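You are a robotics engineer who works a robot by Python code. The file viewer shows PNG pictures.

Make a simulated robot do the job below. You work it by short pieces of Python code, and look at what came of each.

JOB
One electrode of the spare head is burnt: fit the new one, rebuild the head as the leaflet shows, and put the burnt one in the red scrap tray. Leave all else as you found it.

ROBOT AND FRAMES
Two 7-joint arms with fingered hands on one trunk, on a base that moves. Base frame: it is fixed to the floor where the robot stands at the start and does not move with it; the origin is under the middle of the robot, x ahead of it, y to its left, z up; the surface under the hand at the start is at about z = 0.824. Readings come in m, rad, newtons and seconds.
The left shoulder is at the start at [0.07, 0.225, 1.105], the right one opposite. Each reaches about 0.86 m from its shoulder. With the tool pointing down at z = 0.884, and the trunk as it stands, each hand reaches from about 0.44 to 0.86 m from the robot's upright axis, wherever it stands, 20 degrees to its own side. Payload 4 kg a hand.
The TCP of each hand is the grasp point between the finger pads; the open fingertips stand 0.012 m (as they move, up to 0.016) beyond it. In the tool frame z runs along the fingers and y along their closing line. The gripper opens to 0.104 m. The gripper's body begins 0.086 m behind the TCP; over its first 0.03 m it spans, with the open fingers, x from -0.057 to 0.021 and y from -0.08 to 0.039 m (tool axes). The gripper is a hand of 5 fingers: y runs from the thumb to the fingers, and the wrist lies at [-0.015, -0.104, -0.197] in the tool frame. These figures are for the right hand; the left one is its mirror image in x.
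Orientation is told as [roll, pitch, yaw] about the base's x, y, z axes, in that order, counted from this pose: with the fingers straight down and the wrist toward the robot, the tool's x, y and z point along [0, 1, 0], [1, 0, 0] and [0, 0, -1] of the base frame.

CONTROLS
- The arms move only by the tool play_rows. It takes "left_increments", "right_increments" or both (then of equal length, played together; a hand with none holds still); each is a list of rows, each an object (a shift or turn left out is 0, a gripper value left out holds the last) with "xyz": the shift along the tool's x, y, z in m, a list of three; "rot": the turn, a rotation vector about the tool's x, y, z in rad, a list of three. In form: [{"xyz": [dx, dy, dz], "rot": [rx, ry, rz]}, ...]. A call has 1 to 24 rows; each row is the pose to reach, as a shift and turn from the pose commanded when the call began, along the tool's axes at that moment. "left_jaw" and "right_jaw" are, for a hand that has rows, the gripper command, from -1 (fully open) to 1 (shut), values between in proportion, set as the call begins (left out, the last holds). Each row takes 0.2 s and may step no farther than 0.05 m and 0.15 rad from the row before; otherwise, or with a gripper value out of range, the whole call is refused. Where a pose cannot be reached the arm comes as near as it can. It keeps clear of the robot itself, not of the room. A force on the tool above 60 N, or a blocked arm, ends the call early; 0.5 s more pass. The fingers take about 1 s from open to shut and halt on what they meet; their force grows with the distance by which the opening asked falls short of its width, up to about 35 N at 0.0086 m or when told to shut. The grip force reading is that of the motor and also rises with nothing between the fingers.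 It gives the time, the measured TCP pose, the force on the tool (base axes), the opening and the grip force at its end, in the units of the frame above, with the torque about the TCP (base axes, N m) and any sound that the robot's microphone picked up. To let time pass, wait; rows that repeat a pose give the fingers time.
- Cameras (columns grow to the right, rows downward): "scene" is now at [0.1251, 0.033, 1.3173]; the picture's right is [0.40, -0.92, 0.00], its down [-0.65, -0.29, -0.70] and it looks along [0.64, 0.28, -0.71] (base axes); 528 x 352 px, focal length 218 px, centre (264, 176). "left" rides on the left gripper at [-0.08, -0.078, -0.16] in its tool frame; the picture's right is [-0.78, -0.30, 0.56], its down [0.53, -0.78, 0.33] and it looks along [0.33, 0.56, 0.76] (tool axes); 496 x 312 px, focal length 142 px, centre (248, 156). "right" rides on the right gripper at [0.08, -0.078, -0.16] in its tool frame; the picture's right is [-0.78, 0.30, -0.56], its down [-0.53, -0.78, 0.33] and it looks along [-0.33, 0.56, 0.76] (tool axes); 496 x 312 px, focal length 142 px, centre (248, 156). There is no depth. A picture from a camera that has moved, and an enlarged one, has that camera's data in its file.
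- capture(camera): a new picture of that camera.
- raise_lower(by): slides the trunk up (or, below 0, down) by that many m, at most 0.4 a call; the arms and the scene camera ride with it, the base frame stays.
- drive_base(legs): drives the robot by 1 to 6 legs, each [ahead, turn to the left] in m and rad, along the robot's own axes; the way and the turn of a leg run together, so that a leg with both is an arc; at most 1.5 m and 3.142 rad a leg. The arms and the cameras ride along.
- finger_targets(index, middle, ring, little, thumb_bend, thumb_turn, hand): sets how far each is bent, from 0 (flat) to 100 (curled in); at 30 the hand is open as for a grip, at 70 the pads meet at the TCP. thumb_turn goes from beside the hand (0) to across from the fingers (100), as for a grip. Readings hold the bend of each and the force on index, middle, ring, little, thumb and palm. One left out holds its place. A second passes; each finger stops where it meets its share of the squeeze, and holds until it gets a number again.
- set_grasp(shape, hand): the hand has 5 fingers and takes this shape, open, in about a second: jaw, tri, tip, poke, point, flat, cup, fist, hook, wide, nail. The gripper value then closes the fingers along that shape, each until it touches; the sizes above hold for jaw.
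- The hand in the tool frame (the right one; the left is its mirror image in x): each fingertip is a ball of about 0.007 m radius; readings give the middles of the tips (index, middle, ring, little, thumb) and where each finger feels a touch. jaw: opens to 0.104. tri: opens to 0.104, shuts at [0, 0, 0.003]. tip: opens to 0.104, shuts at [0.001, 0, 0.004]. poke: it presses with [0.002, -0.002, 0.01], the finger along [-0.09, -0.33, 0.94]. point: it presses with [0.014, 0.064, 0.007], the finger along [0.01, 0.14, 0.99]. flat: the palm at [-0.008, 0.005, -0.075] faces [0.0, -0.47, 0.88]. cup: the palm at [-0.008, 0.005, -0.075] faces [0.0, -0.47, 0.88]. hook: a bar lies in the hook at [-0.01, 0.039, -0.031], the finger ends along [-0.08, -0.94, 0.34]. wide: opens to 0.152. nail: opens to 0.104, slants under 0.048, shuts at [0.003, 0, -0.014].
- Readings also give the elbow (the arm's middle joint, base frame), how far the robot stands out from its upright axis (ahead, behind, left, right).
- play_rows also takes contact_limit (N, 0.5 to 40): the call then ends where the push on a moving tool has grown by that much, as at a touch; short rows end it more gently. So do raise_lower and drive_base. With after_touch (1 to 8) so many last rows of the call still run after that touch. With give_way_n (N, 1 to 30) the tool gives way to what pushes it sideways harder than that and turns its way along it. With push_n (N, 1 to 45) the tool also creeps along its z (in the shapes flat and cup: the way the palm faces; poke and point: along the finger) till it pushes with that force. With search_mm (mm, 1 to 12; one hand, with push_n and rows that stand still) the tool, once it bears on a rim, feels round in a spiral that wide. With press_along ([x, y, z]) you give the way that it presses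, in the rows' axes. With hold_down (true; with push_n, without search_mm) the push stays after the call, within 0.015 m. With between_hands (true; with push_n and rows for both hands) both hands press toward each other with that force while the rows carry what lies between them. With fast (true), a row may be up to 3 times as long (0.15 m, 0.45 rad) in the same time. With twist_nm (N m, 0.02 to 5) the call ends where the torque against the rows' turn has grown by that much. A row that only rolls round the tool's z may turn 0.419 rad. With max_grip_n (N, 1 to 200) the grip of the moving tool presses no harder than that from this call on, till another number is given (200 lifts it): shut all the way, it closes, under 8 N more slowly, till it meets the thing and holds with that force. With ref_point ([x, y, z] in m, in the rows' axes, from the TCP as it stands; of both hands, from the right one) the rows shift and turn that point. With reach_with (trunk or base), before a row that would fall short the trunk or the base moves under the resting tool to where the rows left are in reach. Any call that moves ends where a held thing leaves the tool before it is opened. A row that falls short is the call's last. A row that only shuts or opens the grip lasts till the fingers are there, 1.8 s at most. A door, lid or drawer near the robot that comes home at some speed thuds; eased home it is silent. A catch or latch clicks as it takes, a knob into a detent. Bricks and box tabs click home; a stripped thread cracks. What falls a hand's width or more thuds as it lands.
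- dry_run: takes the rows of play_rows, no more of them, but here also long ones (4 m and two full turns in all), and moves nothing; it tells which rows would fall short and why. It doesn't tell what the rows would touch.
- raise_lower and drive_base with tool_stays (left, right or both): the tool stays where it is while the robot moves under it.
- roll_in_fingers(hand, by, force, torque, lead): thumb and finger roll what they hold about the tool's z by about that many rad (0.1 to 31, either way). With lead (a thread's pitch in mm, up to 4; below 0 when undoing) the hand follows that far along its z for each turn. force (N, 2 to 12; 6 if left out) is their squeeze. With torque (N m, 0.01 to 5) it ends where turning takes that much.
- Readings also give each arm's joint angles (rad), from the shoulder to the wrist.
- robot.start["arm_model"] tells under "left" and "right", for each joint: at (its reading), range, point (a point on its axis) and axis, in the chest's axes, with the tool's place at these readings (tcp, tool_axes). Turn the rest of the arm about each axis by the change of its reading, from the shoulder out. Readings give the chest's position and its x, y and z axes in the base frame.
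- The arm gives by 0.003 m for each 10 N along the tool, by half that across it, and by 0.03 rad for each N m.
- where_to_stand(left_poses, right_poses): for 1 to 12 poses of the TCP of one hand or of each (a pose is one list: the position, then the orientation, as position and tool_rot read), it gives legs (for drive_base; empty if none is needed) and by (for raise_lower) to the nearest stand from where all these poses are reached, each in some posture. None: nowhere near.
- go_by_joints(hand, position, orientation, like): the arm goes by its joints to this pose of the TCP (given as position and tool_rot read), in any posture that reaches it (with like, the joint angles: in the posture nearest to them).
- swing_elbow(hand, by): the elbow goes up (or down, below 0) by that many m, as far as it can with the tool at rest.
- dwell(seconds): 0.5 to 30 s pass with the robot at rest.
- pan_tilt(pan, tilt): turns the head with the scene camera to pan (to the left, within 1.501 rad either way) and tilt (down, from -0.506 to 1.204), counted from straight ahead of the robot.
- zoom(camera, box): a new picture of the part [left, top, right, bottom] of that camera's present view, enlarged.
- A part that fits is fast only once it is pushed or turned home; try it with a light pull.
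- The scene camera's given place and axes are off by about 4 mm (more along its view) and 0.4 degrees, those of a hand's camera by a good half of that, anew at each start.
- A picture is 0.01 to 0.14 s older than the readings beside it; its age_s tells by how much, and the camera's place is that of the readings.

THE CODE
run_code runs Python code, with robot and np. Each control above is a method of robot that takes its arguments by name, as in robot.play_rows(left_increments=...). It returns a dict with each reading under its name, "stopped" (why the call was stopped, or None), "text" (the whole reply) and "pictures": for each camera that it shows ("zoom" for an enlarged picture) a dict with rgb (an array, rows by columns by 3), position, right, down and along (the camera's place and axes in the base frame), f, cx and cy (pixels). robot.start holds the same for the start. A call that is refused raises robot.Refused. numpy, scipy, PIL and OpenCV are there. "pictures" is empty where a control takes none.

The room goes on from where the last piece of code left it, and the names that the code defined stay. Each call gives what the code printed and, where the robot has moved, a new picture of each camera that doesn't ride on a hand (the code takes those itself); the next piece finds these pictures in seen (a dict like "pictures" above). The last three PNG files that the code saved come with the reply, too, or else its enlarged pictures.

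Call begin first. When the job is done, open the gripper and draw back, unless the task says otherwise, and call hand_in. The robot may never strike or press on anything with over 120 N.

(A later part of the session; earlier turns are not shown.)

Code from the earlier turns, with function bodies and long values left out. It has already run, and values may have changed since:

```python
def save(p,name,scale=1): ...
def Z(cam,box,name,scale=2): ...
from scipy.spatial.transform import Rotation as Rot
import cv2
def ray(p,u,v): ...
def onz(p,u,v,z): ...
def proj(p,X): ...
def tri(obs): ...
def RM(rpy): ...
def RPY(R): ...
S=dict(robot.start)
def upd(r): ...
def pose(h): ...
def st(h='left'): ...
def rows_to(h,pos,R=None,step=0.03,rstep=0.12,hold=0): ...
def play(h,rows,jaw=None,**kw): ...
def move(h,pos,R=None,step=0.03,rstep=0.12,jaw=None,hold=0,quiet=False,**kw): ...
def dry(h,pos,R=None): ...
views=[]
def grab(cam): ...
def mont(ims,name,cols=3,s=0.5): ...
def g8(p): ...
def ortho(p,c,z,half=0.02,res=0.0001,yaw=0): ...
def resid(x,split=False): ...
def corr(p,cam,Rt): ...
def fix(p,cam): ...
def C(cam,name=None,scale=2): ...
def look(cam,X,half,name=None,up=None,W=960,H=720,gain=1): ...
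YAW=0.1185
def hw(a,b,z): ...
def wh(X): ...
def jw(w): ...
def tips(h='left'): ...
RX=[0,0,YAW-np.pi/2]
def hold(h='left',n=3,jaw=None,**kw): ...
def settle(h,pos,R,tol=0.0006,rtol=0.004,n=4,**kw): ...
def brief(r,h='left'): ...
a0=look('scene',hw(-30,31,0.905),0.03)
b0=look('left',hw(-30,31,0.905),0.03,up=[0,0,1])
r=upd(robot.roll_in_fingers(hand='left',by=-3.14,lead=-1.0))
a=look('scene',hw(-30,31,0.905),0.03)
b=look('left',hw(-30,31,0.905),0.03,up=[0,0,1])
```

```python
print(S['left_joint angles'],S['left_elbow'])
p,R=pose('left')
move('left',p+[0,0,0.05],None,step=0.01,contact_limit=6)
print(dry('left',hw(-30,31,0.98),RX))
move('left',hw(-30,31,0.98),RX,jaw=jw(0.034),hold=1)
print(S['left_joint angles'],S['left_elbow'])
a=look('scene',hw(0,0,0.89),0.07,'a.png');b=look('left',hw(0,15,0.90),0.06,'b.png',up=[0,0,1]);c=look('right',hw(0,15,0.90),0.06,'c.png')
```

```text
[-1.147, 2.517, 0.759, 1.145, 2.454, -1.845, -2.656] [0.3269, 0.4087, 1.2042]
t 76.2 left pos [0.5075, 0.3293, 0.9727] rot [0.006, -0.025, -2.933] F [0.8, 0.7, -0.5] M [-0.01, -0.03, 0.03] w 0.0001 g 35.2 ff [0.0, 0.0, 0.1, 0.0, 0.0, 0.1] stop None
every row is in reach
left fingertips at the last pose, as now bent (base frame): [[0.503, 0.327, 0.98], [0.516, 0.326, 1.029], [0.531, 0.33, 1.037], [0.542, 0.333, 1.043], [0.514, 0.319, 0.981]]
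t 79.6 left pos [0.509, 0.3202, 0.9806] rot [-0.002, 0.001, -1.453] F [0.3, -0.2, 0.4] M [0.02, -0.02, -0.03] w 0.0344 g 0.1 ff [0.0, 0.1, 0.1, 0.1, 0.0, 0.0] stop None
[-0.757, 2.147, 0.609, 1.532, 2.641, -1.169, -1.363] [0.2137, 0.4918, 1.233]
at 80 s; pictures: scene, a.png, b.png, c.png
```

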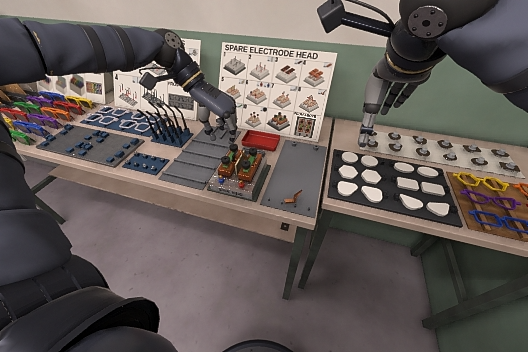

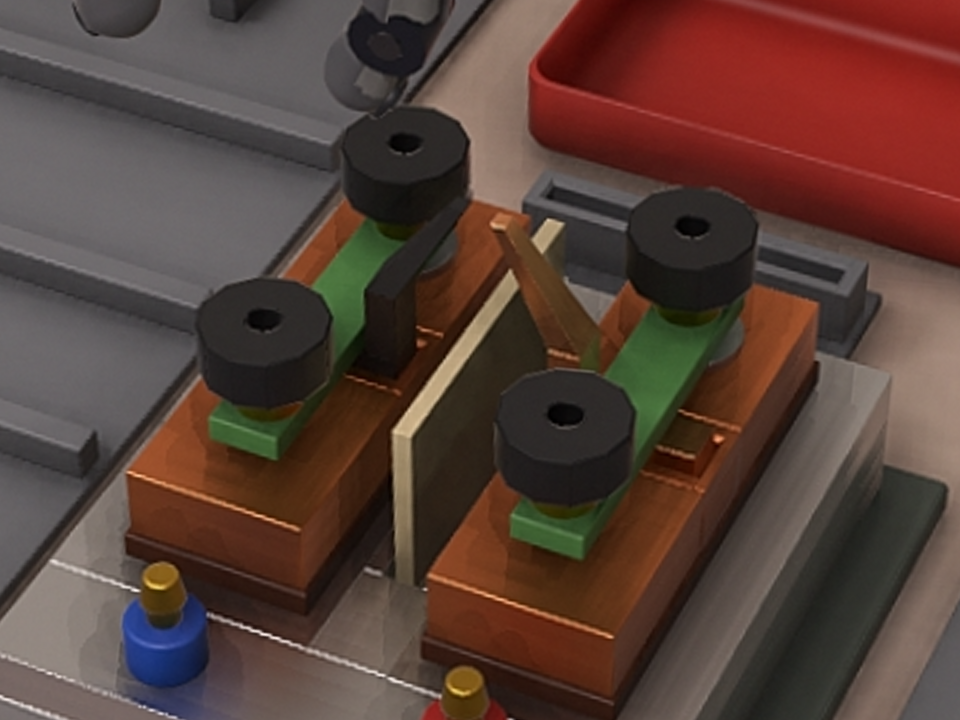

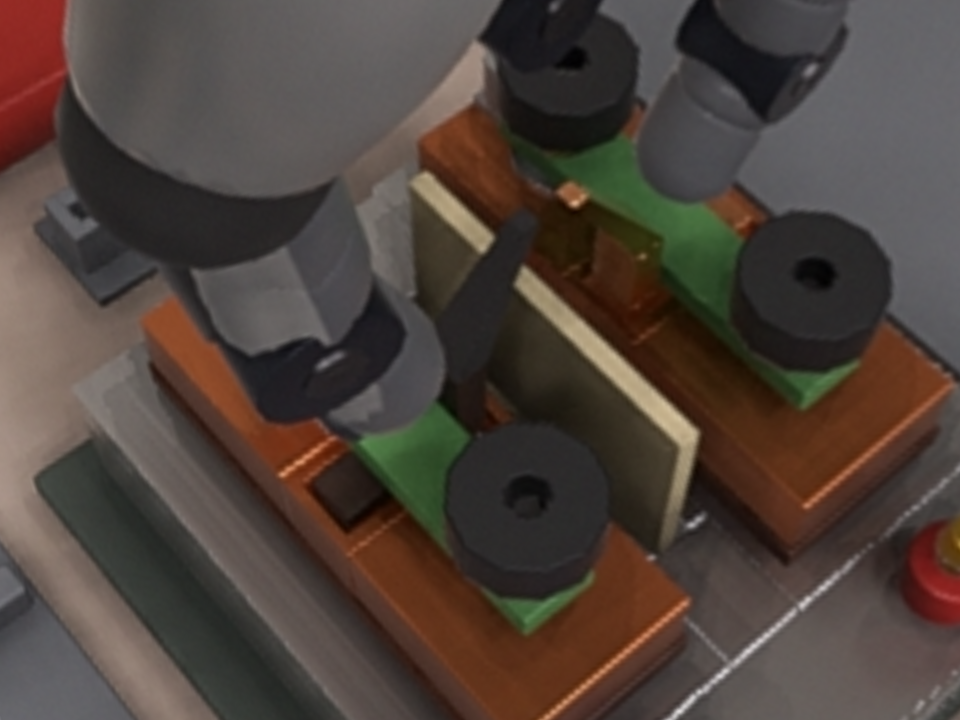

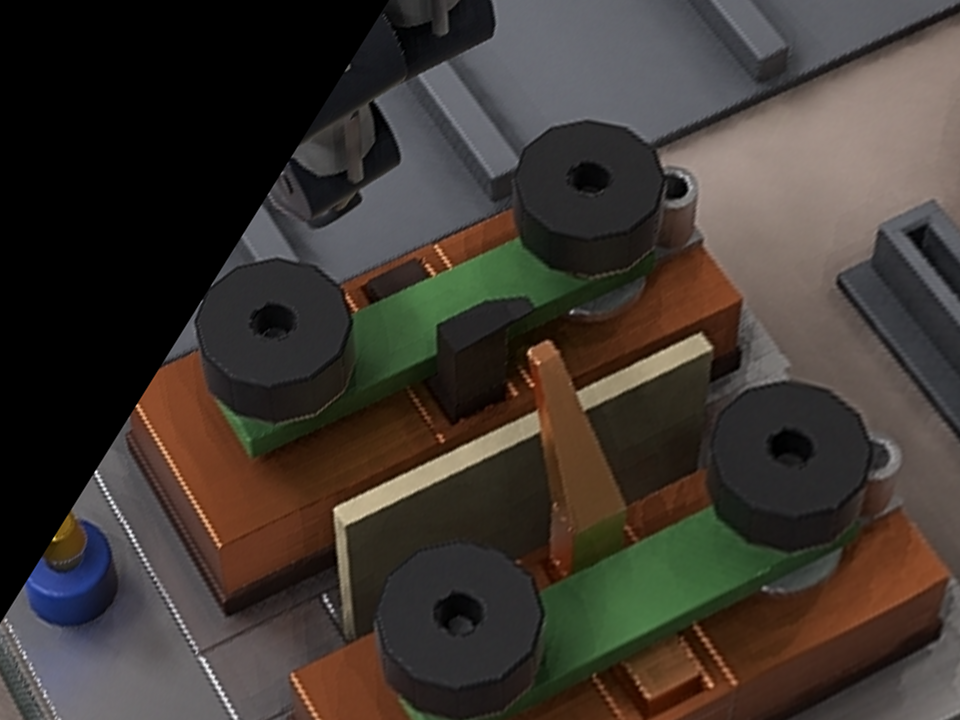

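```python
import time
move('left',hw(-30,31,0.93),RX,step=0.015,hold=1)
settle('left',hw(-30,31,0.93),RX)
move('left',hw(-30,31,0.910),RX,step=0.008,hold=1,contact_limit=4)
settle('left',hw(-30,31,0.910),RX)
r=hold('left',5,1,max_grip_n=12);brief(r)
a0=look('scene',hw(-30,31,0.905),0.03);b0=look('left',hw(-30,31,0.905),0.03,up=[0,0,1])
r=play('left',[{'xyz':[0,0,-0.001*i]} for i in (1,2,3,4,4,4)],contact_limit=4);brief(r)
a=look('scene',hw(-30,31,0.905),0.03);b=look('left',hw(-30,31,0.905),0.03,up=[0,0,1])
mont([a0['rgb'],b0['rgb'],a['rgb'],b['rgb']],'a.png',2,0.7)
```

```text
t 81.1 left pos [0.5065, 0.32, 0.9296] rot [0.006, 0.001, -1.455] F [0.0, 0.5, 0.4] M [-0.02, 0.0, -0.01] w 0.0344 g 0.1 ff [0.1, 0.0, 0.0, 0.0, 0.0, 0.1] stop None
at [-29.1     32.9      0.9299] [0.001, -0.005, -1.455] F [-0.3, 0.0, 0.5] stop None
t 84.7 left pos [0.5083, 0.3194, 0.9094] rot [0.0, 0.003, -1.455] F [0.3, 0.5, 0.0] M [-0.01, 0.0, -0.01] w 0.0344 g 0.1 ff [0.1, 0.1, 0.0, 0.0, 0.0, 0.1] stop None
at [-29.4     30.4      0.9105] [0.0, -0.007, -1.455] F [-0.2, 0.1, -1.1] stop None
time: 89.0
left_position: [0.5076, 0.3189, 0.9104]
left_tool_rot: [0.0, -0.006, -1.456]
left_wrist_force: [-0.9, -0.8, -0.9]
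left_mean force: [-0.4, -0.47, -0.15]
left_moment: [-0.02, -0.01, -0.01]
left_gripper_width: 0.0215
left_grip_force: 5.4
left_finger forces: [5.3, 0.1, 0.0, 0.0, 5.0, 0.1]
left_fingertips: [[-0.0011, 0.0176, 0.0042], [0.0095, -0.0031, -0.0558], [0.0249, -0.006, -0.0643], [0.0359, -0.0068, -0.0693], [0.0005, -0.0188, 0.003]]
left_touch: [[0.0012, 0.0124, 0.0043], -, -, -, [-0.0002, -0.0142, 0.0027]]
left joints allow a turn about the tool's z of: [2.094, -1.047]
time: 90.5
left_position: [0.5072, 0.3189, 0.911]
left_tool_rot: [-0.002, -0.006, -1.456]
left_wrist_force: [-2.3, -1.1, -1.9]
left_moment: [0.01, 0.0, -0.07]
left_gripper_width: 0.0198
left_grip_force: 9.7
left_finger forces: [9.4, 0.1, 0.1, 0.1, 8.5, 0.0]
left_fingertips: [[0.0002, 0.0171, 0.0043], [0.0089, -0.0023, -0.058], [0.0245, -0.0041, -0.0647], [0.0368, -0.0053, -0.0696], [0.0005, -0.0188, 0.003]]
left_touch: [[0.0011, 0.0118, 0.0033], -, -, -, [0.0005, -0.014, 0.0029]]
left joints allow a turn about the tool's z of: [1.92, -1.047]
stopped in row 5 (left hand): the force on the tool changed by as much as was asked; the commanded pose now lies on the row's line, as far along as the tool got
at 91 s; pictures: scene, a.png
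```

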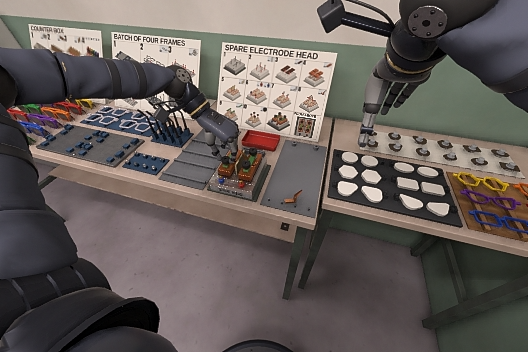

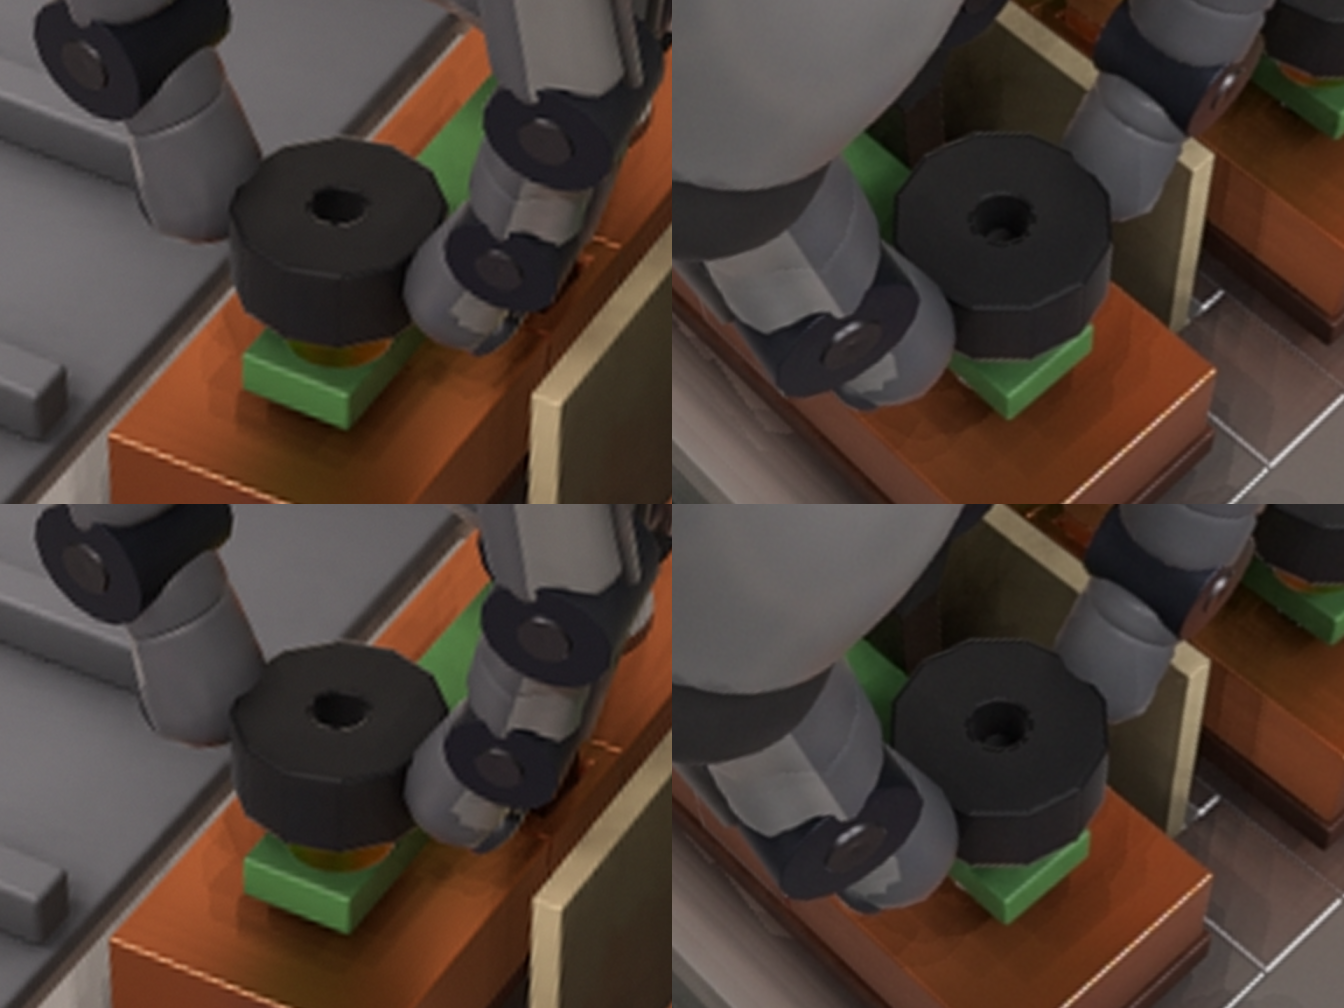

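```python
hold('left',3,jw(0.031),max_grip_n=200)
move('left',hw(-30,31,0.9095),[0,0,YAW-np.pi/2-0.3],hold=1,rstep=0.1)
r=hold('left',7,1,max_grip_n=15);brief(r)
def nutview(c,z=0.9122,cam='left'):
    v=look(cam,[c[0],c[1],z],0.025,up=[0,0,1]);o=ortho(v,c,z,0.02,0.0001,YAW)
    return (255*(o/255.)**0.55).astype(np.uint8)
ims=[(255*(ortho(corr(views[9]['H'],'left',views[9]['pose'][1]),hw(-30,31,0),0.9122,0.02,0.0001,YAW)/255.)**0.55).astype(np.uint8),nutview(hw(-30,31,0))]
for i in range(4):
    r=play('left',[{'rot':[0,0,-0.07*k]} for k in (1,2,2)],ref_point=[0,-0.001,0],twist_nm=0.5);st()
    ims.append(nutview(hw(-30,31,0)))
    if r['stopped']: break
mont(ims,'a.png',3,1)
```

```text
t 93.5 left pos [0.5079, 0.3192, 0.9095] rot [-0.002, -0.001, -1.749] F [-0.8, 0.1, 0.3] M [0.03, 0.0, 0.02] w 0.0305 g 0.0 ff [0.0, 0.0, 0.1, 0.1, 0.0, 0.0] stop None
time: 96.0
left_position: [0.5064, 0.3195, 0.9086]
left_tool_rot: [-0.002, -0.001, -1.748]
left_wrist_force: [1.2, -1.9, -0.9]
left_mean force: [0.2, -1.06, 0.11]
left_moment: [-0.04, 0.01, 0.05]
left_gripper_width: 0.0189
left_grip_force: 15.0
left_finger forces: [13.8, 0.0, 0.1, 0.0, 12.4, 0.1]
left_fingertips: [[-0.0009, 0.0163, 0.004], [0.0082, -0.002, -0.059], [0.0244, -0.0054, -0.0654], [0.0371, -0.006, -0.0701], [0.0, -0.0178, 0.0015]]
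left_touch: [[-0.0011, 0.012, 0.0041], -, -, -, [-0.0006, -0.012, 0.0024]]
left joints allow a turn about the tool's z of: [1.745, -1.396]
t 97.4 left pos [0.5062, 0.3194, 0.9086] rot [-0.004, -0.002, -1.617] F [0.9, -0.3, 0.5] M [-0.02, 0.0, -0.08] w 0.0188 g 15.5 ff [14.5, 0.0, 0.0, 0.0, 14.3, 0.0] stop None
t 98.4 left pos [0.5061, 0.3194, 0.9087] rot [0.002, 0.0, -1.474] F [-0.3, -0.6, 0.3] M [-0.04, -0.01, -0.16] w 0.0189 g 15.2 ff [16.8, 0.0, 0.0, 0.0, 16.1, 0.1] stop None
t 99.3 left pos [0.5081, 0.3188, 0.9095] rot [-0.003, -0.001, -1.336] F [-0.7, -1.6, 0.3] M [0.03, 0.01, -0.27] w 0.0189 g 14.8 ff [17.3, 0.0, 0.1, 0.1, 15.4, 0.0] stop None
t 100.1 left pos [0.5085, 0.3189, 0.9097] rot [-0.005, -0.001, -1.198] F [0.4, -1.0, -1.6] M [0.0, 0.03, -0.24] w 0.019 g 14.8 ff [15.9, 0.0, 0.1, 0.1, 14.2, 0.0] stop None
at 100 s; pictures: scene, a.png
```

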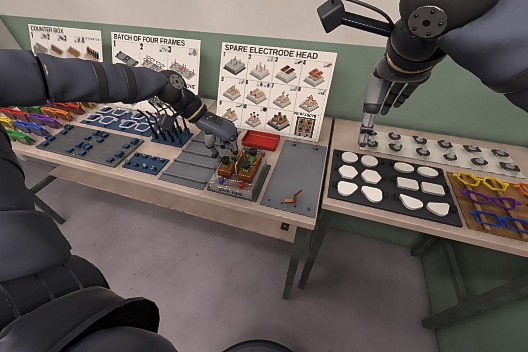

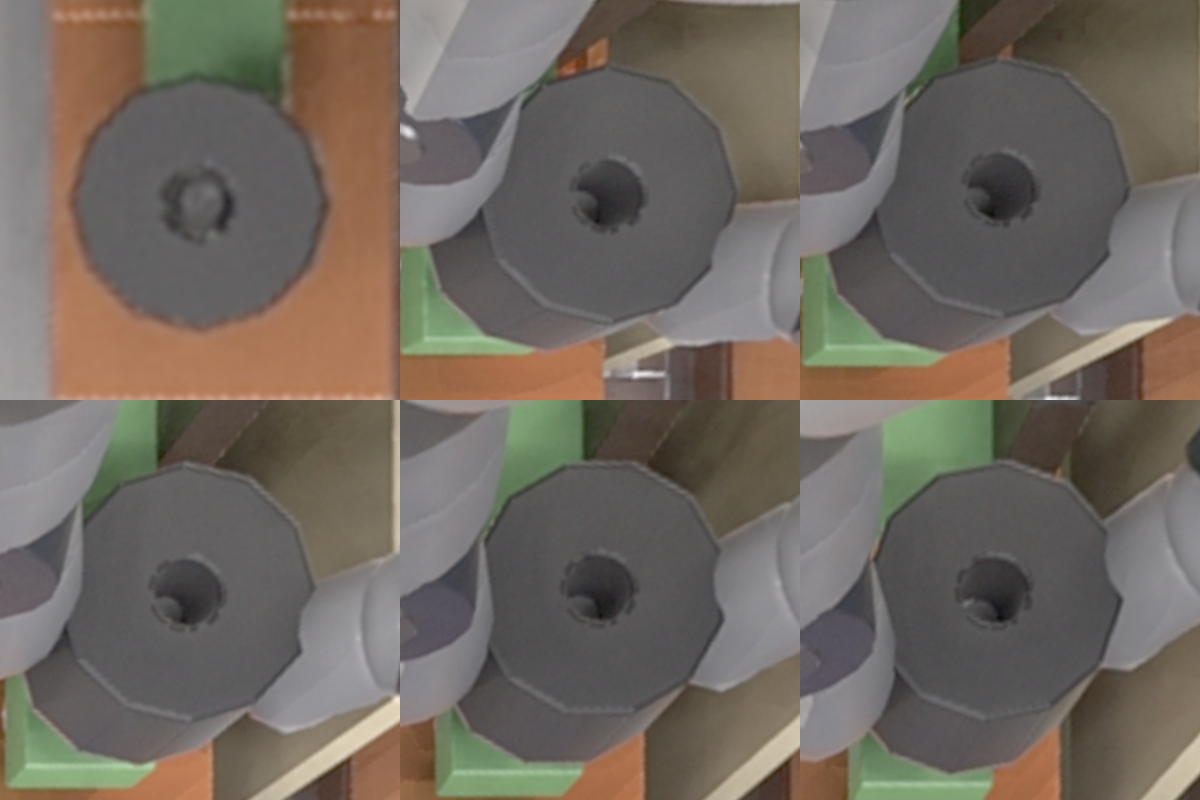

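```python
hold('left',3,jw(0.031),max_grip_n=200)
for y in(-2.0,-2.2,-2.4,-2.6): print(y,dry('left',hw(-30,31,0.9095),[0,0,y]).split('\n')[0])
for y in(-1.6,-2.0,-2.25):
    move('left',hw(-30,31,0.9095),[0,0,y],hold=1,rstep=0.12);print(wh(pose('left')[0]),S['left_joint angles'])
r=hold('left',7,1,max_grip_n=15);brief(r)
ims=[nutview(hw(-30,31,0))]
for i in range(4):
    r=play('left',[{'rot':[0,0,-0.095*k]} for k in (1,2,3,3)],ref_point=[0,-0.0005,0],twist_nm=0.5);st()
    ims.append(nutview(hw(-30,31,0)))
    if r['stopped']: break
mont(ims,'a.png',3,1)
b=look('right',hw(-15,15,0.915),0.04,'b.png')
```

```text
-2.0 every row is in reach
-2.2 every row is in reach
-2.4 every row is in reach
-2.6 every row is in reach
t 103.8 left pos [0.5049, 0.3188, 0.9083] rot [0.003, 0.004, -1.598] F [-0.1, -0.1, -0.2] M [-0.01, 0.03, 0.01] w 0.0311 g 0.1 ff [0.0, 0.1, 0.1, 0.0, 0.0, 0.0] stop None
[-32.2     30.4      0.9083] [-0.965, 2.15, 0.67, 1.506, 2.618, -1.138, -1.559]
t 105.2 left pos [0.5078, 0.3202, 0.91] rot [0.001, -0.001, -2.004] F [-0.3, 0.1, 0.4] M [0.02, 0.01, 0.05] w 0.0311 g 0.1 ff [0.0, 0.0, 0.0, 0.0, 0.1, 0.1] stop None
[-29.2   31.5    0.91] [-1.089, 2.265, 0.764, 1.33, 2.63, -1.419, -1.897]
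t 106.4 left pos [0.5077, 0.321, 0.9107] rot [-0.002, 0.0, -2.247] F [-0.4, 0.1, 0.1] M [-0.03, -0.01, -0.02] w 0.0311 g 0.1 ff [0.1, 0.0, 0.0, 0.0, 0.0, 0.0] stop None
[-29.2     32.3      0.9107] [-1.133, 2.335, 0.798, 1.262, 2.594, -1.557, -2.079]
time: 108.5
left_position: [0.508, 0.3205, 0.9102]
left_tool_rot: [-0.001, 0.001, -2.246]
left_wrist_force: [-0.3, -2.3, -0.6]
left_mean force: [-0.41, -1.14, 0.25]
left_moment: [0.01, 0.04, 0.04]
left_gripper_width: 0.0193
left_grip_force: 14.6
left_finger forces: [14.3, 0.1, 0.1, 0.0, 12.6, 0.1]
left_fingertips: [[-0.0001, 0.0155, 0.0035], [0.0081, -0.0032, -0.0581], [0.0248, -0.0056, -0.0637], [0.036, -0.0069, -0.0695], [-0.0002, -0.0168, 0.0017]]
left_touch: [[-0.0007, 0.0121, 0.0039], -, -, -, [0.0, -0.0117, 0.0023]]
left joints allow a turn about the tool's z of: [1.222, -1.92]
t 109.5 left pos [0.5064, 0.3208, 0.9092] rot [-0.01, -0.003, -1.963] F [-3.7, -1.0, -0.3] M [-0.05, 0.06, -0.11] w 0.0187 g 14.9 ff [16.2, 0.1, 0.0, 0.1, 13.2, 0.0] stop None
t 110.4 left pos [0.5061, 0.3188, 0.9089] rot [0.0, -0.002, -1.68] F [-1.8, -0.2, 0.6] M [0.01, 0.05, -0.23] w 0.0185 g 15.4 ff [18.0, 0.0, 0.1, 0.1, 15.7, 0.0] stop None
t 111.6 left pos [0.5087, 0.3199, 0.9098] rot [-0.001, 0.002, -1.397] F [-0.3, -1.3, -0.6] M [-0.07, -0.02, -0.1] w 0.0176 g 14.6 ff [14.1, 0.1, 0.1, 0.0, 12.2, 0.1] stop None
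t 112.6 left pos [0.5074, 0.3195, 0.9102] rot [-0.004, 0.003, -1.108] F [0.0, -1.2, 0.3] M [-0.05, -0.07, -0.1] w 0.0168 g 14.9 ff [14.3, 0.1, 0.0, 0.0, 12.2, 0.1] stop None
at 113 s; pictures: scene, a.png, b.png
```

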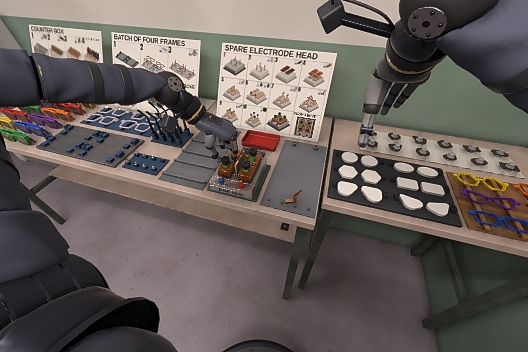

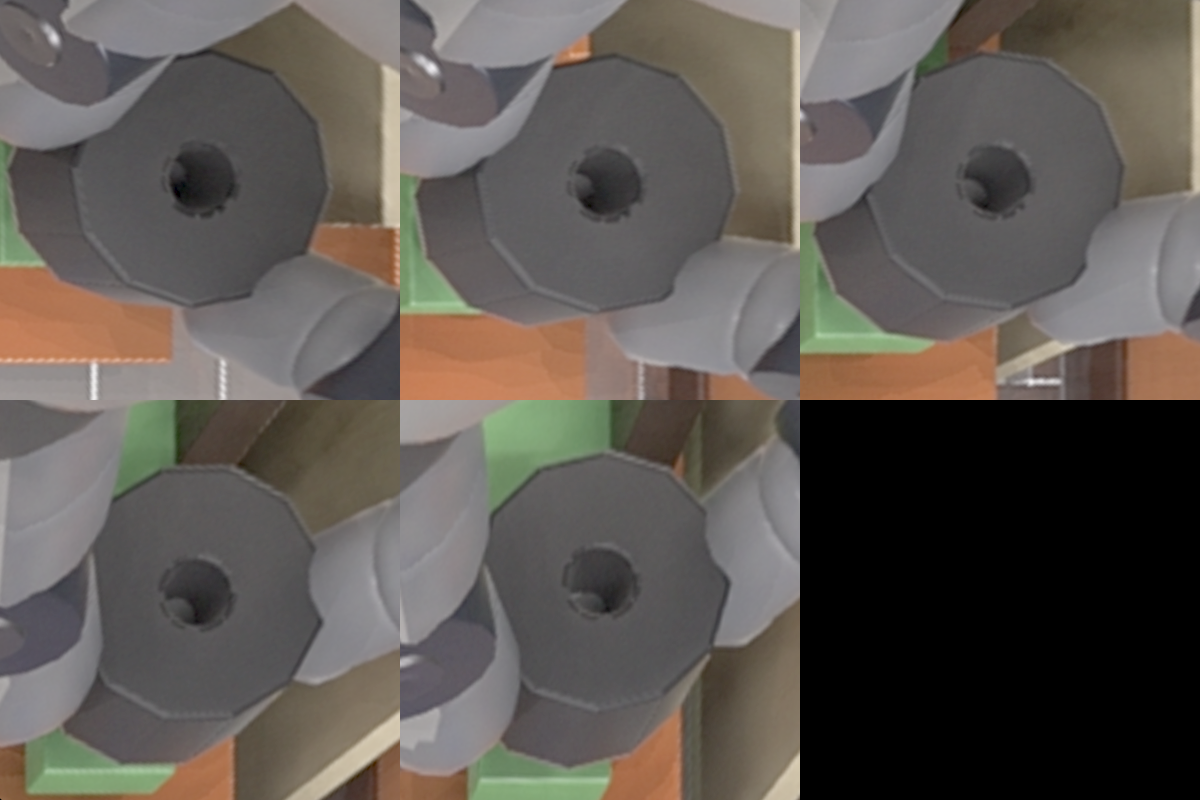

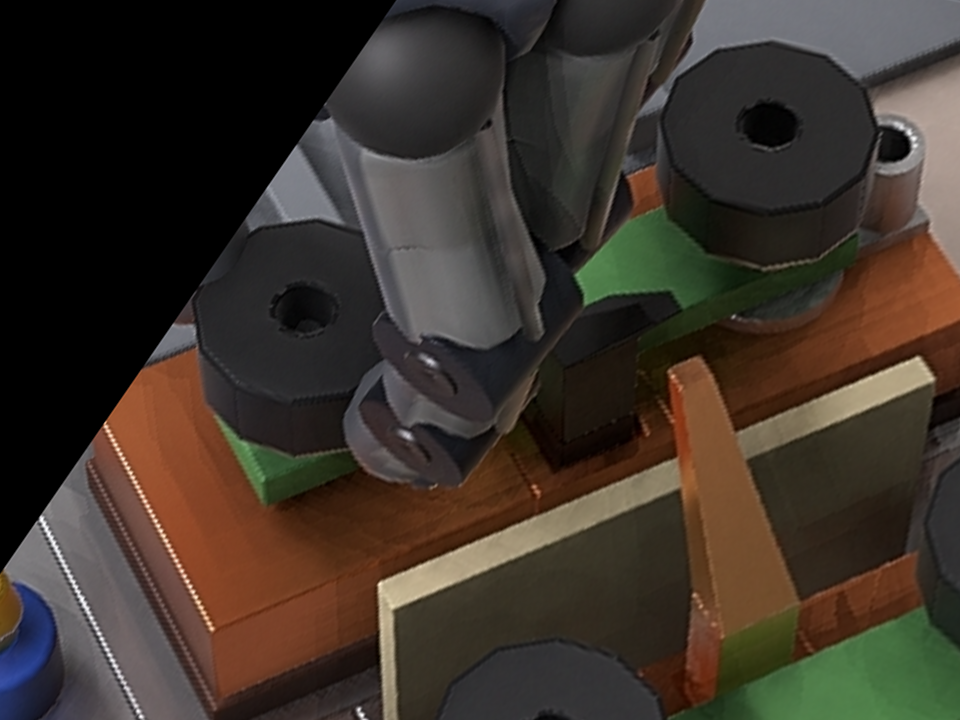

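```python
from scipy.ndimage import map_coordinates
def polyfit(o,Rr=127,rng=30):
    g=cv2.GaussianBlur(o.astype(np.float32),(0,0),1.2)
    gx=cv2.Sobel(g,cv2.CV_32F,1,0);gy=cv2.Sobel(g,cv2.CV_32F,0,1)
    n=o.shape[0];best=(-1,)
    t=np.linspace(0.08,0.92,10)
    for th in np.arange(0,30,1.0):
        acc=np.zeros((2*rng+1,2*rng+1))
        for k in range(12):
            a0,a1=np.radians(th+30*k),np.radians(th+30*k+30);am=(a0+a1)/2
            nx,ny=-np.sin(am),-np.cos(am)
            G=np.minimum(np.sqrt(((gx*nx+gy*ny)**2).sum(2)),60)-np.minimum(np.sqrt(((gx*ny-gy*nx)**2).sum(2)),60)
            for tt in t:
                x=int(round(n/2-Rr*((1-tt)*np.sin(a0)+tt*np.sin(a1))));y=int(round(n/2-Rr*((1-tt)*np.cos(a0)+tt*np.cos(a1))))
                acc+=G[y-rng:y+rng+1,x-rng:x+rng+1]
        _,mx,_,l=cv2.minMaxLoc(acc)
        if mx>best[0]: best=(round(mx),th,-(l[1]-rng)/10,-(l[0]-rng)/10)
    return best
print([polyfit(i) for i in ims])
hold('left',3,jw(0.031),max_grip_n=200)
move('left',hw(-30,31,0.9095),[0,0,-2.25],hold=1,rstep=0.12)
r=hold('left',7,1,max_grip_n=28);brief(r)
ims=[nutview(hw(-30,31,0))];print(polyfit(ims[-1]))
for i in range(8):
    r=play('left',[{'rot':[0,0,-0.07*k]} for k in (1,2,2)],ref_point=[0,-0.0005,0],twist_nm=0.6);st()
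    ims.append(nutview(hw(-30,31,0)));print(polyfit(ims[-1]),S['left_fingertips'][0],S['left_fingertips'][4])
    if r['stopped']: break
mont(ims,'a.png',3,0.8)
```

```text
[(4558, np.float64(26.0), 1.8, -0.1), (4048, np.float64(26.0), 1.9, -0.9), (3863, np.float64(8.0), 1.8, 0.1), (3791, np.float64(16.0), 0.5, 0.0), (3735, np.float64(29.0), 1.5, -0.1)]
t 116.9 left pos [0.5078, 0.3221, 0.9077] rot [0.008, 0.0, -2.25] F [-0.8, -0.9, 0.1] M [0.0, 0.02, -0.02] w 0.0327 g 0.1 ff [0.1, 0.1, 0.0, 0.1, 0.0, 0.0] stop None
time: 119.2
left_position: [0.5072, 0.3219, 0.9088]
left_tool_rot: [0.006, 0.0, -2.248]
left_wrist_force: [-2.3, 1.7, 0.0]
left_mean force: [-1.35, 0.94, 0.03]
left_moment: [-0.02, 0.03, 0.0]
left_gripper_width: 0.0195
left_grip_force: 27.8
left_finger forces: [24.6, 0.0, 0.0, 0.0, 24.2, 0.0]
left_fingertips: [[-0.0015, 0.0165, 0.0032], [0.0095, -0.0018, -0.0597], [0.0248, -0.005, -0.0647], [0.0373, -0.0053, -0.0713], [-0.0011, -0.0163, 0.0015]]
left_touch: [[0.0003, 0.0133, 0.0036], -, -, -, [0.0017, -0.0114, 0.0017]]
left joints allow a turn about the tool's z of: [1.222, -1.92]
(4222, np.float64(28.0), 0.8, -0.2)
t 120.0 left pos [0.5059, 0.3213, 0.9073] rot [0.003, 0.002, -2.116] F [-4.3, 2.7, 0.3] M [0.0, 0.03, -0.07] w 0.0192 g 28.0 ff [26.8, 0.1, 0.1, 0.1, 24.4, 0.1] stop None
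(4027, np.float64(0.0), 0.9, 0.5) [-0.0015, 0.0165, 0.0032] [0.0009, -0.016, 0.002]
t 120.8 left pos [0.5054, 0.3212, 0.9073] rot [-0.004, -0.002, -1.978] F [-4.8, 1.3, 0.9] M [-0.04, 0.04, -0.11] w 0.0189 g 28.1 ff [26.1, 0.0, 0.1, 0.0, 23.9, 0.1] stop None
(4111, np.float64(6.0), 0.7, -0.2) [-0.0015, 0.0165, 0.0032] [0.0019, -0.0159, 0.0015]
t 121.6 left pos [0.5063, 0.321, 0.909] rot [0.002, -0.003, -1.834] F [-3.5, 0.3, 0.2] M [0.03, -0.02, -0.07] w 0.0185 g 28.0 ff [25.1, 0.0, 0.0, 0.0, 22.6, 0.0] stop None
(3820, np.float64(18.0), 0.7, 0.8) [-0.0015, 0.0165, 0.0032] [-0.0002, -0.0159, 0.0022]
t 122.3 left pos [0.5066, 0.3205, 0.9091] rot [0.001, -0.001, -1.695] F [-2.9, -0.3, -0.8] M [-0.01, -0.01, -0.07] w 0.0184 g 27.8 ff [24.5, 0.0, 0.1, 0.0, 22.3, 0.0] stop None
(3703, np.float64(0.0), 1.8, 0.2) [0.0, 0.0158, 0.0023] [-0.0006, -0.0159, 0.002]
t 123.0 left pos [0.506, 0.3205, 0.9083] rot [0.002, -0.006, -1.558] F [-3.6, -2.4, 1.0] M [-0.03, 0.01, -0.05] w 0.018 g 28.1 ff [25.1, 0.0, 0.1, 0.1, 22.4, 0.0] stop None
(3334, np.float64(10.0), 0.7, -0.3) [0.0, 0.0158, 0.0023] [-0.0023, -0.016, 0.0021]
t 123.7 left pos [0.506, 0.319, 0.9081] rot [0.005, -0.002, -1.416] F [-5.7, -0.4, -0.6] M [0.01, -0.01, -0.03] w 0.018 g 28.1 ff [24.0, 0.1, 0.0, 0.0, 23.5, 0.1] stop None
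(3258, np.float64(20.0), 1.7, -1.9) [0.0, 0.0158, 0.0023] [-0.0032, -0.0158, 0.0022]
t 124.5 left pos [0.5057, 0.3188, 0.9081] rot [-0.003, -0.001, -1.276] F [-5.9, -1.6, -0.4] M [-0.02, -0.03, -0.06] w 0.0181 g 28.1 ff [24.2, 0.0, 0.0, 0.1, 23.7, 0.1] stop None
(3212, np.float64(27.0), 1.0, 0.0) [0.0, 0.0158, 0.0023] [-0.0017, -0.0154, 0.0015]
t 125.3 left pos [0.5062, 0.3192, 0.9085] rot [0.0, -0.006, -1.133] F [-5.1, -2.2, 0.7] M [0.0, 0.04, -0.03] w 0.0191 g 27.6 ff [24.3, 0.0, 0.0, 0.0, 24.8, 0.1] stop None
(3437, np.float64(2.0), -0.1, 0.7) [-0.0005, 0.0157, 0.003] [-0.0006, -0.0157, 0.0025]
at 125 s; pictures: scene, a.png
```

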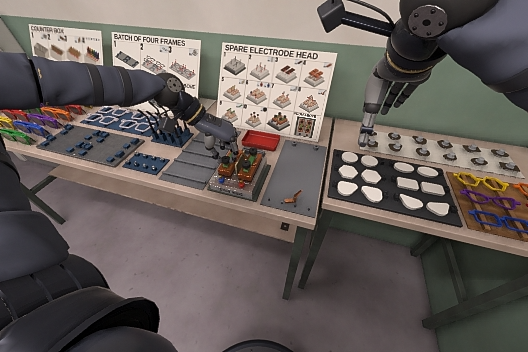

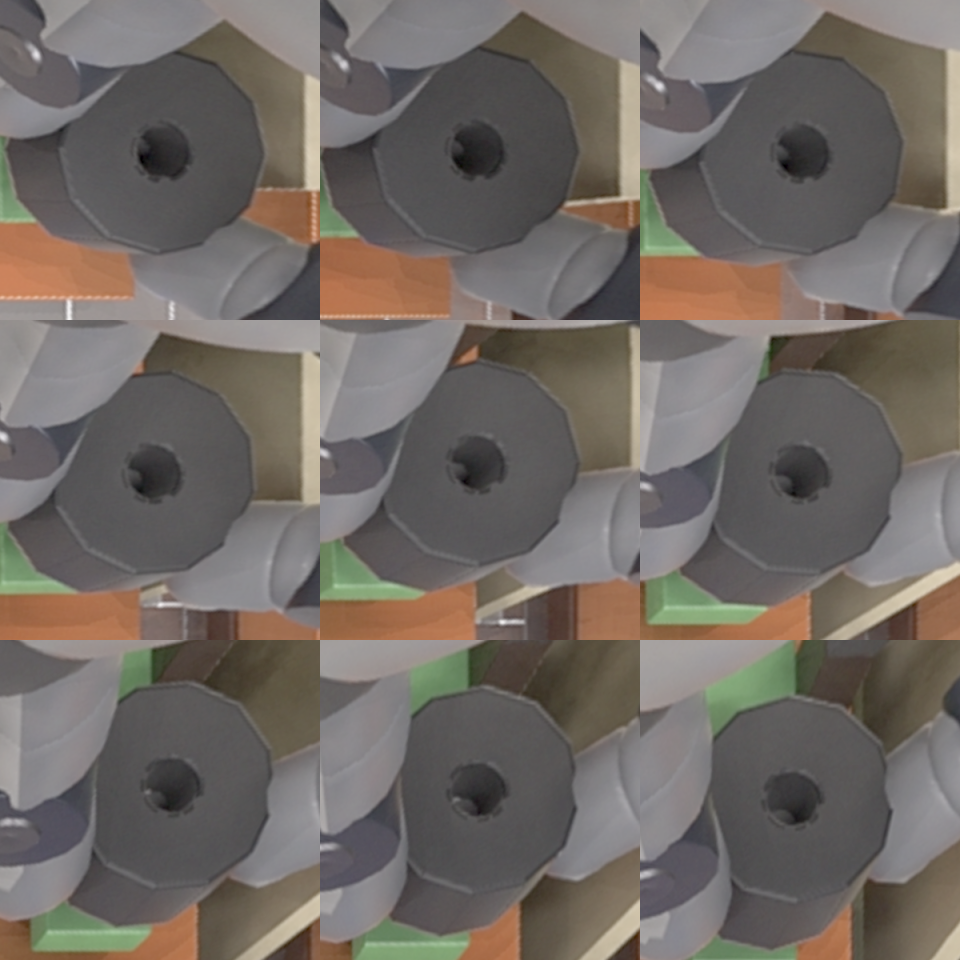

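```python
def holefit(o,rng=60):
    g=cv2.GaussianBlur(cv2.cvtColor(o,cv2.COLOR_RGB2GRAY).astype(np.float32),(0,0),1.5)
    yy,xx=np.mgrid[-50:51,-50:51];rr=np.hypot(xx,yy)
    K=((rr>35)&(rr<42)).astype(np.float32);K/=K.sum();K2=((rr>27)&(rr<34)).astype(np.float32);K2/=K2.sum()
    n=o.shape[0]//2
    M=cv2.filter2D(np.minimum(g,70),-1,K-K2)[n-rng:n+rng+1,n-rng:n+rng+1];_,mx,_,l=cv2.minMaxLoc(M)
    return mx,-(l[1]-rng)*1e-4,-(l[0]-rng)*1e-4
def nut_h(ab,zg,cam='right',ref=(30,-31)):
    # height of a nut's top from a fixed camera, against a nut that is not moved
    v=look(cam,hw(0,0,0.912),0.06)
    def pix(ab,z):
        c=hw(*ab,z);mx,da,db=holefit(ortho(v,c,z,0.013));return proj(v,c+[da,db,0]),mx
    pr,_=pix(ref,0.9124);off=pr-proj(v,hw(*ref,0.9124))
    pn,mx=pix(ab,zg);pn=pn-off
    zs=np.arange(0.905,0.94,0.0001);e=[np.linalg.norm(proj(v,hw(*ab,z))-pn) for z in zs]
    return round(zs[np.argmin(e)],4),round(min(e),1),round(mx,1)
def stroke(ab,z,y0,y1,grip=10,dz=0.0,tw=0.45,w=0.032,rs=0.2):
    hold('left',2,jw(w),max_grip_n=200)
    r=move('left',hw(*ab,z),[0,0,y0],hold=1,rstep=0.145,quiet=True)
    if r['stopped']: print('STOP',r['stopped']);return r
    if np.linalg.norm(pose('left')[0]-hw(*ab,z))>0.0012: move('left',hw(*ab,z),[0,0,y0],hold=1,quiet=True)
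    hold('left',5,1,max_grip_n=grip)
    p0=wh(pose('left')[0]);t=S.get('left_touch')
    n=int(np.ceil(abs(y1-y0)/0.145))
    rows=[{'xyz':[0,0,-dz*(k+1)/n],'rot':[0,0,-(y1-y0)*(k+1)/n]} for k in range(n)]
    r=play('left',rows+[rows[-1]]*2,twist_nm=tw)
    print(p0,'->',wh(pose('left')[0]),'yaw',S['left_tool_rot'][2],'F',S.get('left_mean force'),'Mz',S['left_moment'][2],'w',S['left_gripper_width'],'ff',S['left_finger forces'][0],S['left_finger forces'][4],r['stopped'])
    return r
print(nut_h((-30,31),0.9125),nut_h((-30,31),0.9125,'scene'))
for i in range(5):
    r=stroke((-30.5,31),0.910+0.0002*i,-2.3,-1.1,dz=0.0003)
    print(nut_h((-30,31),0.9135),nut_h((-30,31),0.9135,'scene'))
    if r['stopped']:break
a=look('scene',hw(-30,31,0.905),0.03,'a.png')
```

```text
(np.float64(0.9128), np.float64(1.1), 12.8) (np.float64(0.9128), np.float64(1.0), 14.5)
[-31.3     30.4      0.9093] -> [-31.3     28.5      0.9095] yaw -1.099 F [2.59, 0.14, 0.16] Mz -0.04 w 0.0221 ff 9.1 8.4 None
(np.float64(0.9125), np.float64(1.3), 15.5) (np.float64(0.9129), np.float64(0.6), 13.9)
[-31.8     31.       0.9103] -> [-32.2     30.2      0.9101] yaw -1.099 F [1.74, -3.04, 0.16] Mz 0.02 w 0.0209 ff 9.7 6.5 None
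(np.float64(0.9133), np.float64(1.6), 12.7) (np.float64(0.9132), np.float64(0.7), 14.3)
[-30.1     31.9      0.9104] -> [-30.4     31.1      0.9109] yaw -1.103 F [-0.78, -2.34, 0.47] Mz -0.05 w 0.02 ff 10.8 8.4 None
(np.float64(0.9132), np.float64(0.5), 15.0) (np.float64(0.9132), np.float64(0.1), 13.8)
[-31.3     31.2      0.9104] -> [-29.7     31.3      0.9106] yaw -1.097 F [-0.28, -2.73, -0.19] Mz -0.01 w 0.02 ff 9.3 7.2 None
(np.float64(0.9135), np.float64(2.6), 17.3) (np.float64(0.9135), np.float64(0.6), 14.9)
[-28.3     32.2      0.9102] -> [-28.7     31.5      0.9108] yaw -1.101 F [-0.02, -0.63, 0.36] Mz -0.07 w 0.0226 ff 8.4 7.9 None
(np.float64(0.9137), np.float64(1.7), 17.0) (np.float64(0.9135), np.float64(0.1), 15.0)
at 171 s; pictures: scene, a.png
```

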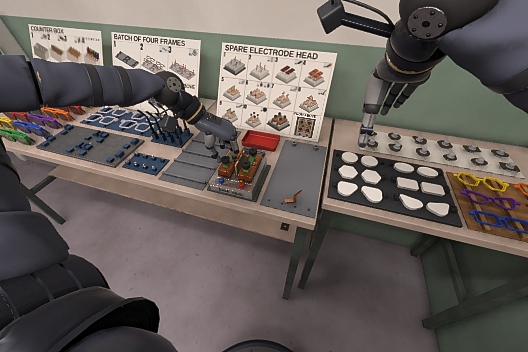

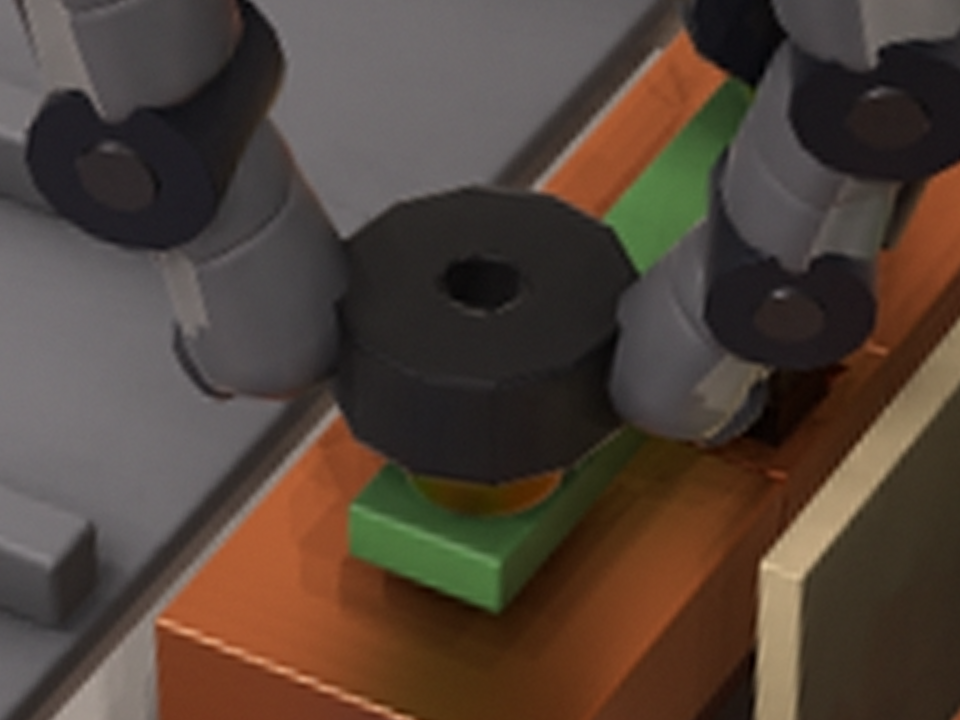

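```python
def pull(d=0.004,lim=3.5):
    z0=pose('left')[0][2]
    r=play('left',[{'xyz':[0,0,-d*k/4]} for k in (1,2,3,4,4,4)],contact_limit=lim)
    dz=pose('left')[0][2]-z0
    print('  pull',round(dz,4),S['left_wrist_force'],S.get('left_mean force'),'STOP' if r['stopped'] else 'free?')
    return r['stopped'] is None
t0=time.time();nLF=7
for i in range(12):
    z=0.9098+0.00019*nLF
    r=stroke((-30.3,30.7),z,-2.3,-1.1,dz=0.0002);nLF+=1
    if r['stopped']:break
    if i%2==1:
        fr=pull();print(nLF,nut_h((-30,31),z+0.003,'scene'))
        if fr: break
print(time.time()-t0)
a=look('scene',hw(-30,31,0.905),0.03,'a.png')
```

```text
[-31.8     31.7      0.9109] -> [-30.3     30.4      0.9112] yaw -1.101 F [0.15, -1.31, -0.56] Mz -0.02 w 0.0199 ff 3.7 3.0 None
[-30.6     31.1      0.9111] -> [-29.4     30.8      0.9119] yaw -1.097 F [0.55, -2.62, 0.2] Mz -0.07 w 0.0166 ff 11.6 8.9 None
  pull 0.0002 [-0.2, -0.6, 0.4] [0.55, -2.62, 0.2] STOP
9 (np.float64(0.914), np.float64(0.7), 14.4)
[-29.3     31.2      0.9121] -> [-29.7     30.7      0.9123] yaw -1.091 F [1.28, 0.31, 0.0] Mz -0.04 w 0.0202 ff 4.4 4.1 None
[-30.3     29.4      0.9115] -> [-30.4     28.8      0.9118] yaw -1.101 F [3.33, 0.48, 0.35] Mz -0.06 w 0.0173 ff 9.6 9.9 None
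  pull 0.0007 [2.7, 1.4, 0.3] [3.33, 0.48, 0.35] STOP
11 (np.float64(0.9144), np.float64(0.7), 14.7)
[-30.8    31.2     0.912] -> [-31.      30.8      0.9123] yaw -1.096 F [2.04, -1.68, -0.2] Mz -0.06 w 0.0178 ff 10.7 8.1 None
[-31.6     31.8      0.9132] -> [-32.3     30.1      0.9119] yaw -1.104 F [1.12, -2.49, 0.32] Mz -0.02 w 0.0199 ff 8.8 4.9 None
  pull 0.002 [-0.3, -1.9, 0.1] [1.12, -2.49, 0.32] STOP
13 (np.float64(0.9147), np.float64(1.2), 13.5)
[-29.5     31.3      0.9126] -> [-29.      30.3      0.9128] yaw -1.095 F [-1.78, 0.97, -0.09] Mz -0.03 w 0.0209 ff 7.7 9.7 None
[-30.4     31.1      0.9132] -> [-29.5     30.8      0.9139] yaw -1.1 F [-1.87, -1.19, 0.11] Mz 0.0 w 0.0207 ff 8.8 7.8 None
  pull -0.0003 [-0.6, -0.4, -0.5] [-1.87, -1.19, 0.11] STOP
15 (np.float64(0.9151), np.float64(0.4), 15.7)
[-30.2     30.6      0.9121] -> [-30.6     29.9      0.9146] yaw -1.104 F [0.23, -1.04, 0.49] Mz 0.0 w 0.0178 ff 9.1 8.6 None
[-30.      33.3      0.9133] -> [-30.5     30.4      0.9133] yaw -1.104 F [-0.54, -1.81, -0.46] Mz -0.03 w 0.0202 ff 10.0 9.1 None
  pull 0.0001 [-1.6, -0.8, -0.2] [-0.54, -1.81, -0.46] STOP
17 (np.float64(0.9154), np.float64(0.9), 14.6)
[-31.5     32.1      0.9132] -> [-31.4     29.1      0.9125] yaw -1.097 F [2.38, -1.99, -0.21] Mz -0.06 w 0.0182 ff 11.3 8.2 None
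[-29.7     30.5      0.9133] -> [-31.8     30.2      0.9131] yaw -1.1 F [1.09, -0.01, 0.74] Mz 0.01 w 0.0216 ff 4.0 3.0 None
  pull 0.0011 [-0.2, -1.1, -1.4] [1.09, -0.01, 0.74] STOP
19 (np.float64(0.9159), np.float64(0.8), 15.2)
145.11141753196716
at 284 s; pictures: scene, a.png
```

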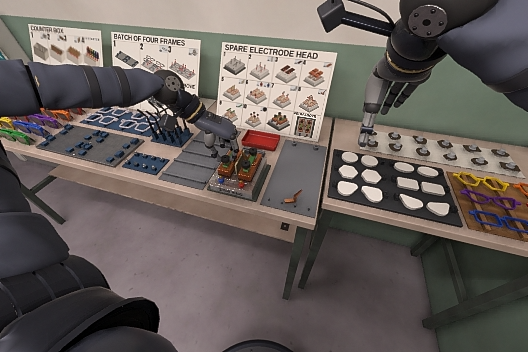

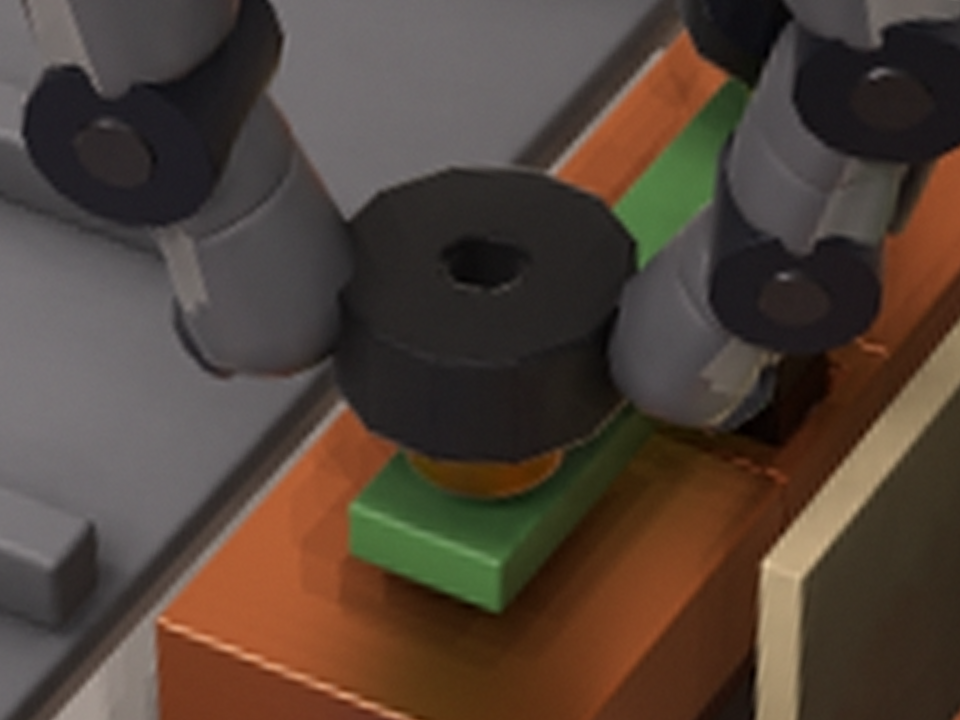

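```python
def undo(ab,n0,cnt,y0,y1,every=2):
    n=n0
    for i in range(cnt):
        z=0.9098+0.00019*n
        r=stroke(ab,z,y0,y1,dz=0.0002);n+=1
        if r['stopped']:break
        if i%every==every-1:
            fr=pull();print(n,nut_h((30*np.sign(ab[0]),31),z+0.003+(0.003 if fr else 0),'scene'))
            if fr: break
    return n
nLF=undo((-30.3,30.7),nLF,14,-2.3,-1.1)
a=look('scene',hw(-30,31,0.905),0.03,'a.png')
```

```text
[-29.6     30.3      0.9129] -> [-27.7     30.1      0.9129] yaw -1.099 F [2.51, 0.36, -0.28] Mz -0.06 w 0.019 ff 9.5 9.0 None
[-29.6     31.       0.9139] -> [-29.5     30.7      0.9134] yaw -1.096 F [0.56, -1.74, -0.17] Mz -0.01 w 0.0226 ff 5.2 2.9 None
  pull 0.0007 [0.6, -0.8, -0.4] [0.56, -1.74, -0.17] STOP
21 (np.float64(0.916), np.float64(0.3), 13.8)
[-30.2     29.9      0.9116] -> [-31.9     28.9      0.9135] yaw -1.097 F [3.02, -0.89, 0.13] Mz -0.02 w 0.0188 ff 9.5 8.1 None
[-30.1     31.       0.9145] -> [-28.8     29.7      0.9139] yaw -1.095 F [0.44, -0.31, 0.19] Mz 0.0 w 0.0187 ff 9.1 8.9 None
  pull 0.0055 [0.8, -0.1, -0.8] [0.91, -0.23, -0.44] free?
23 (np.float64(0.9193), np.float64(2.8), 13.1)
at 322 s; pictures: scene, a.png
```

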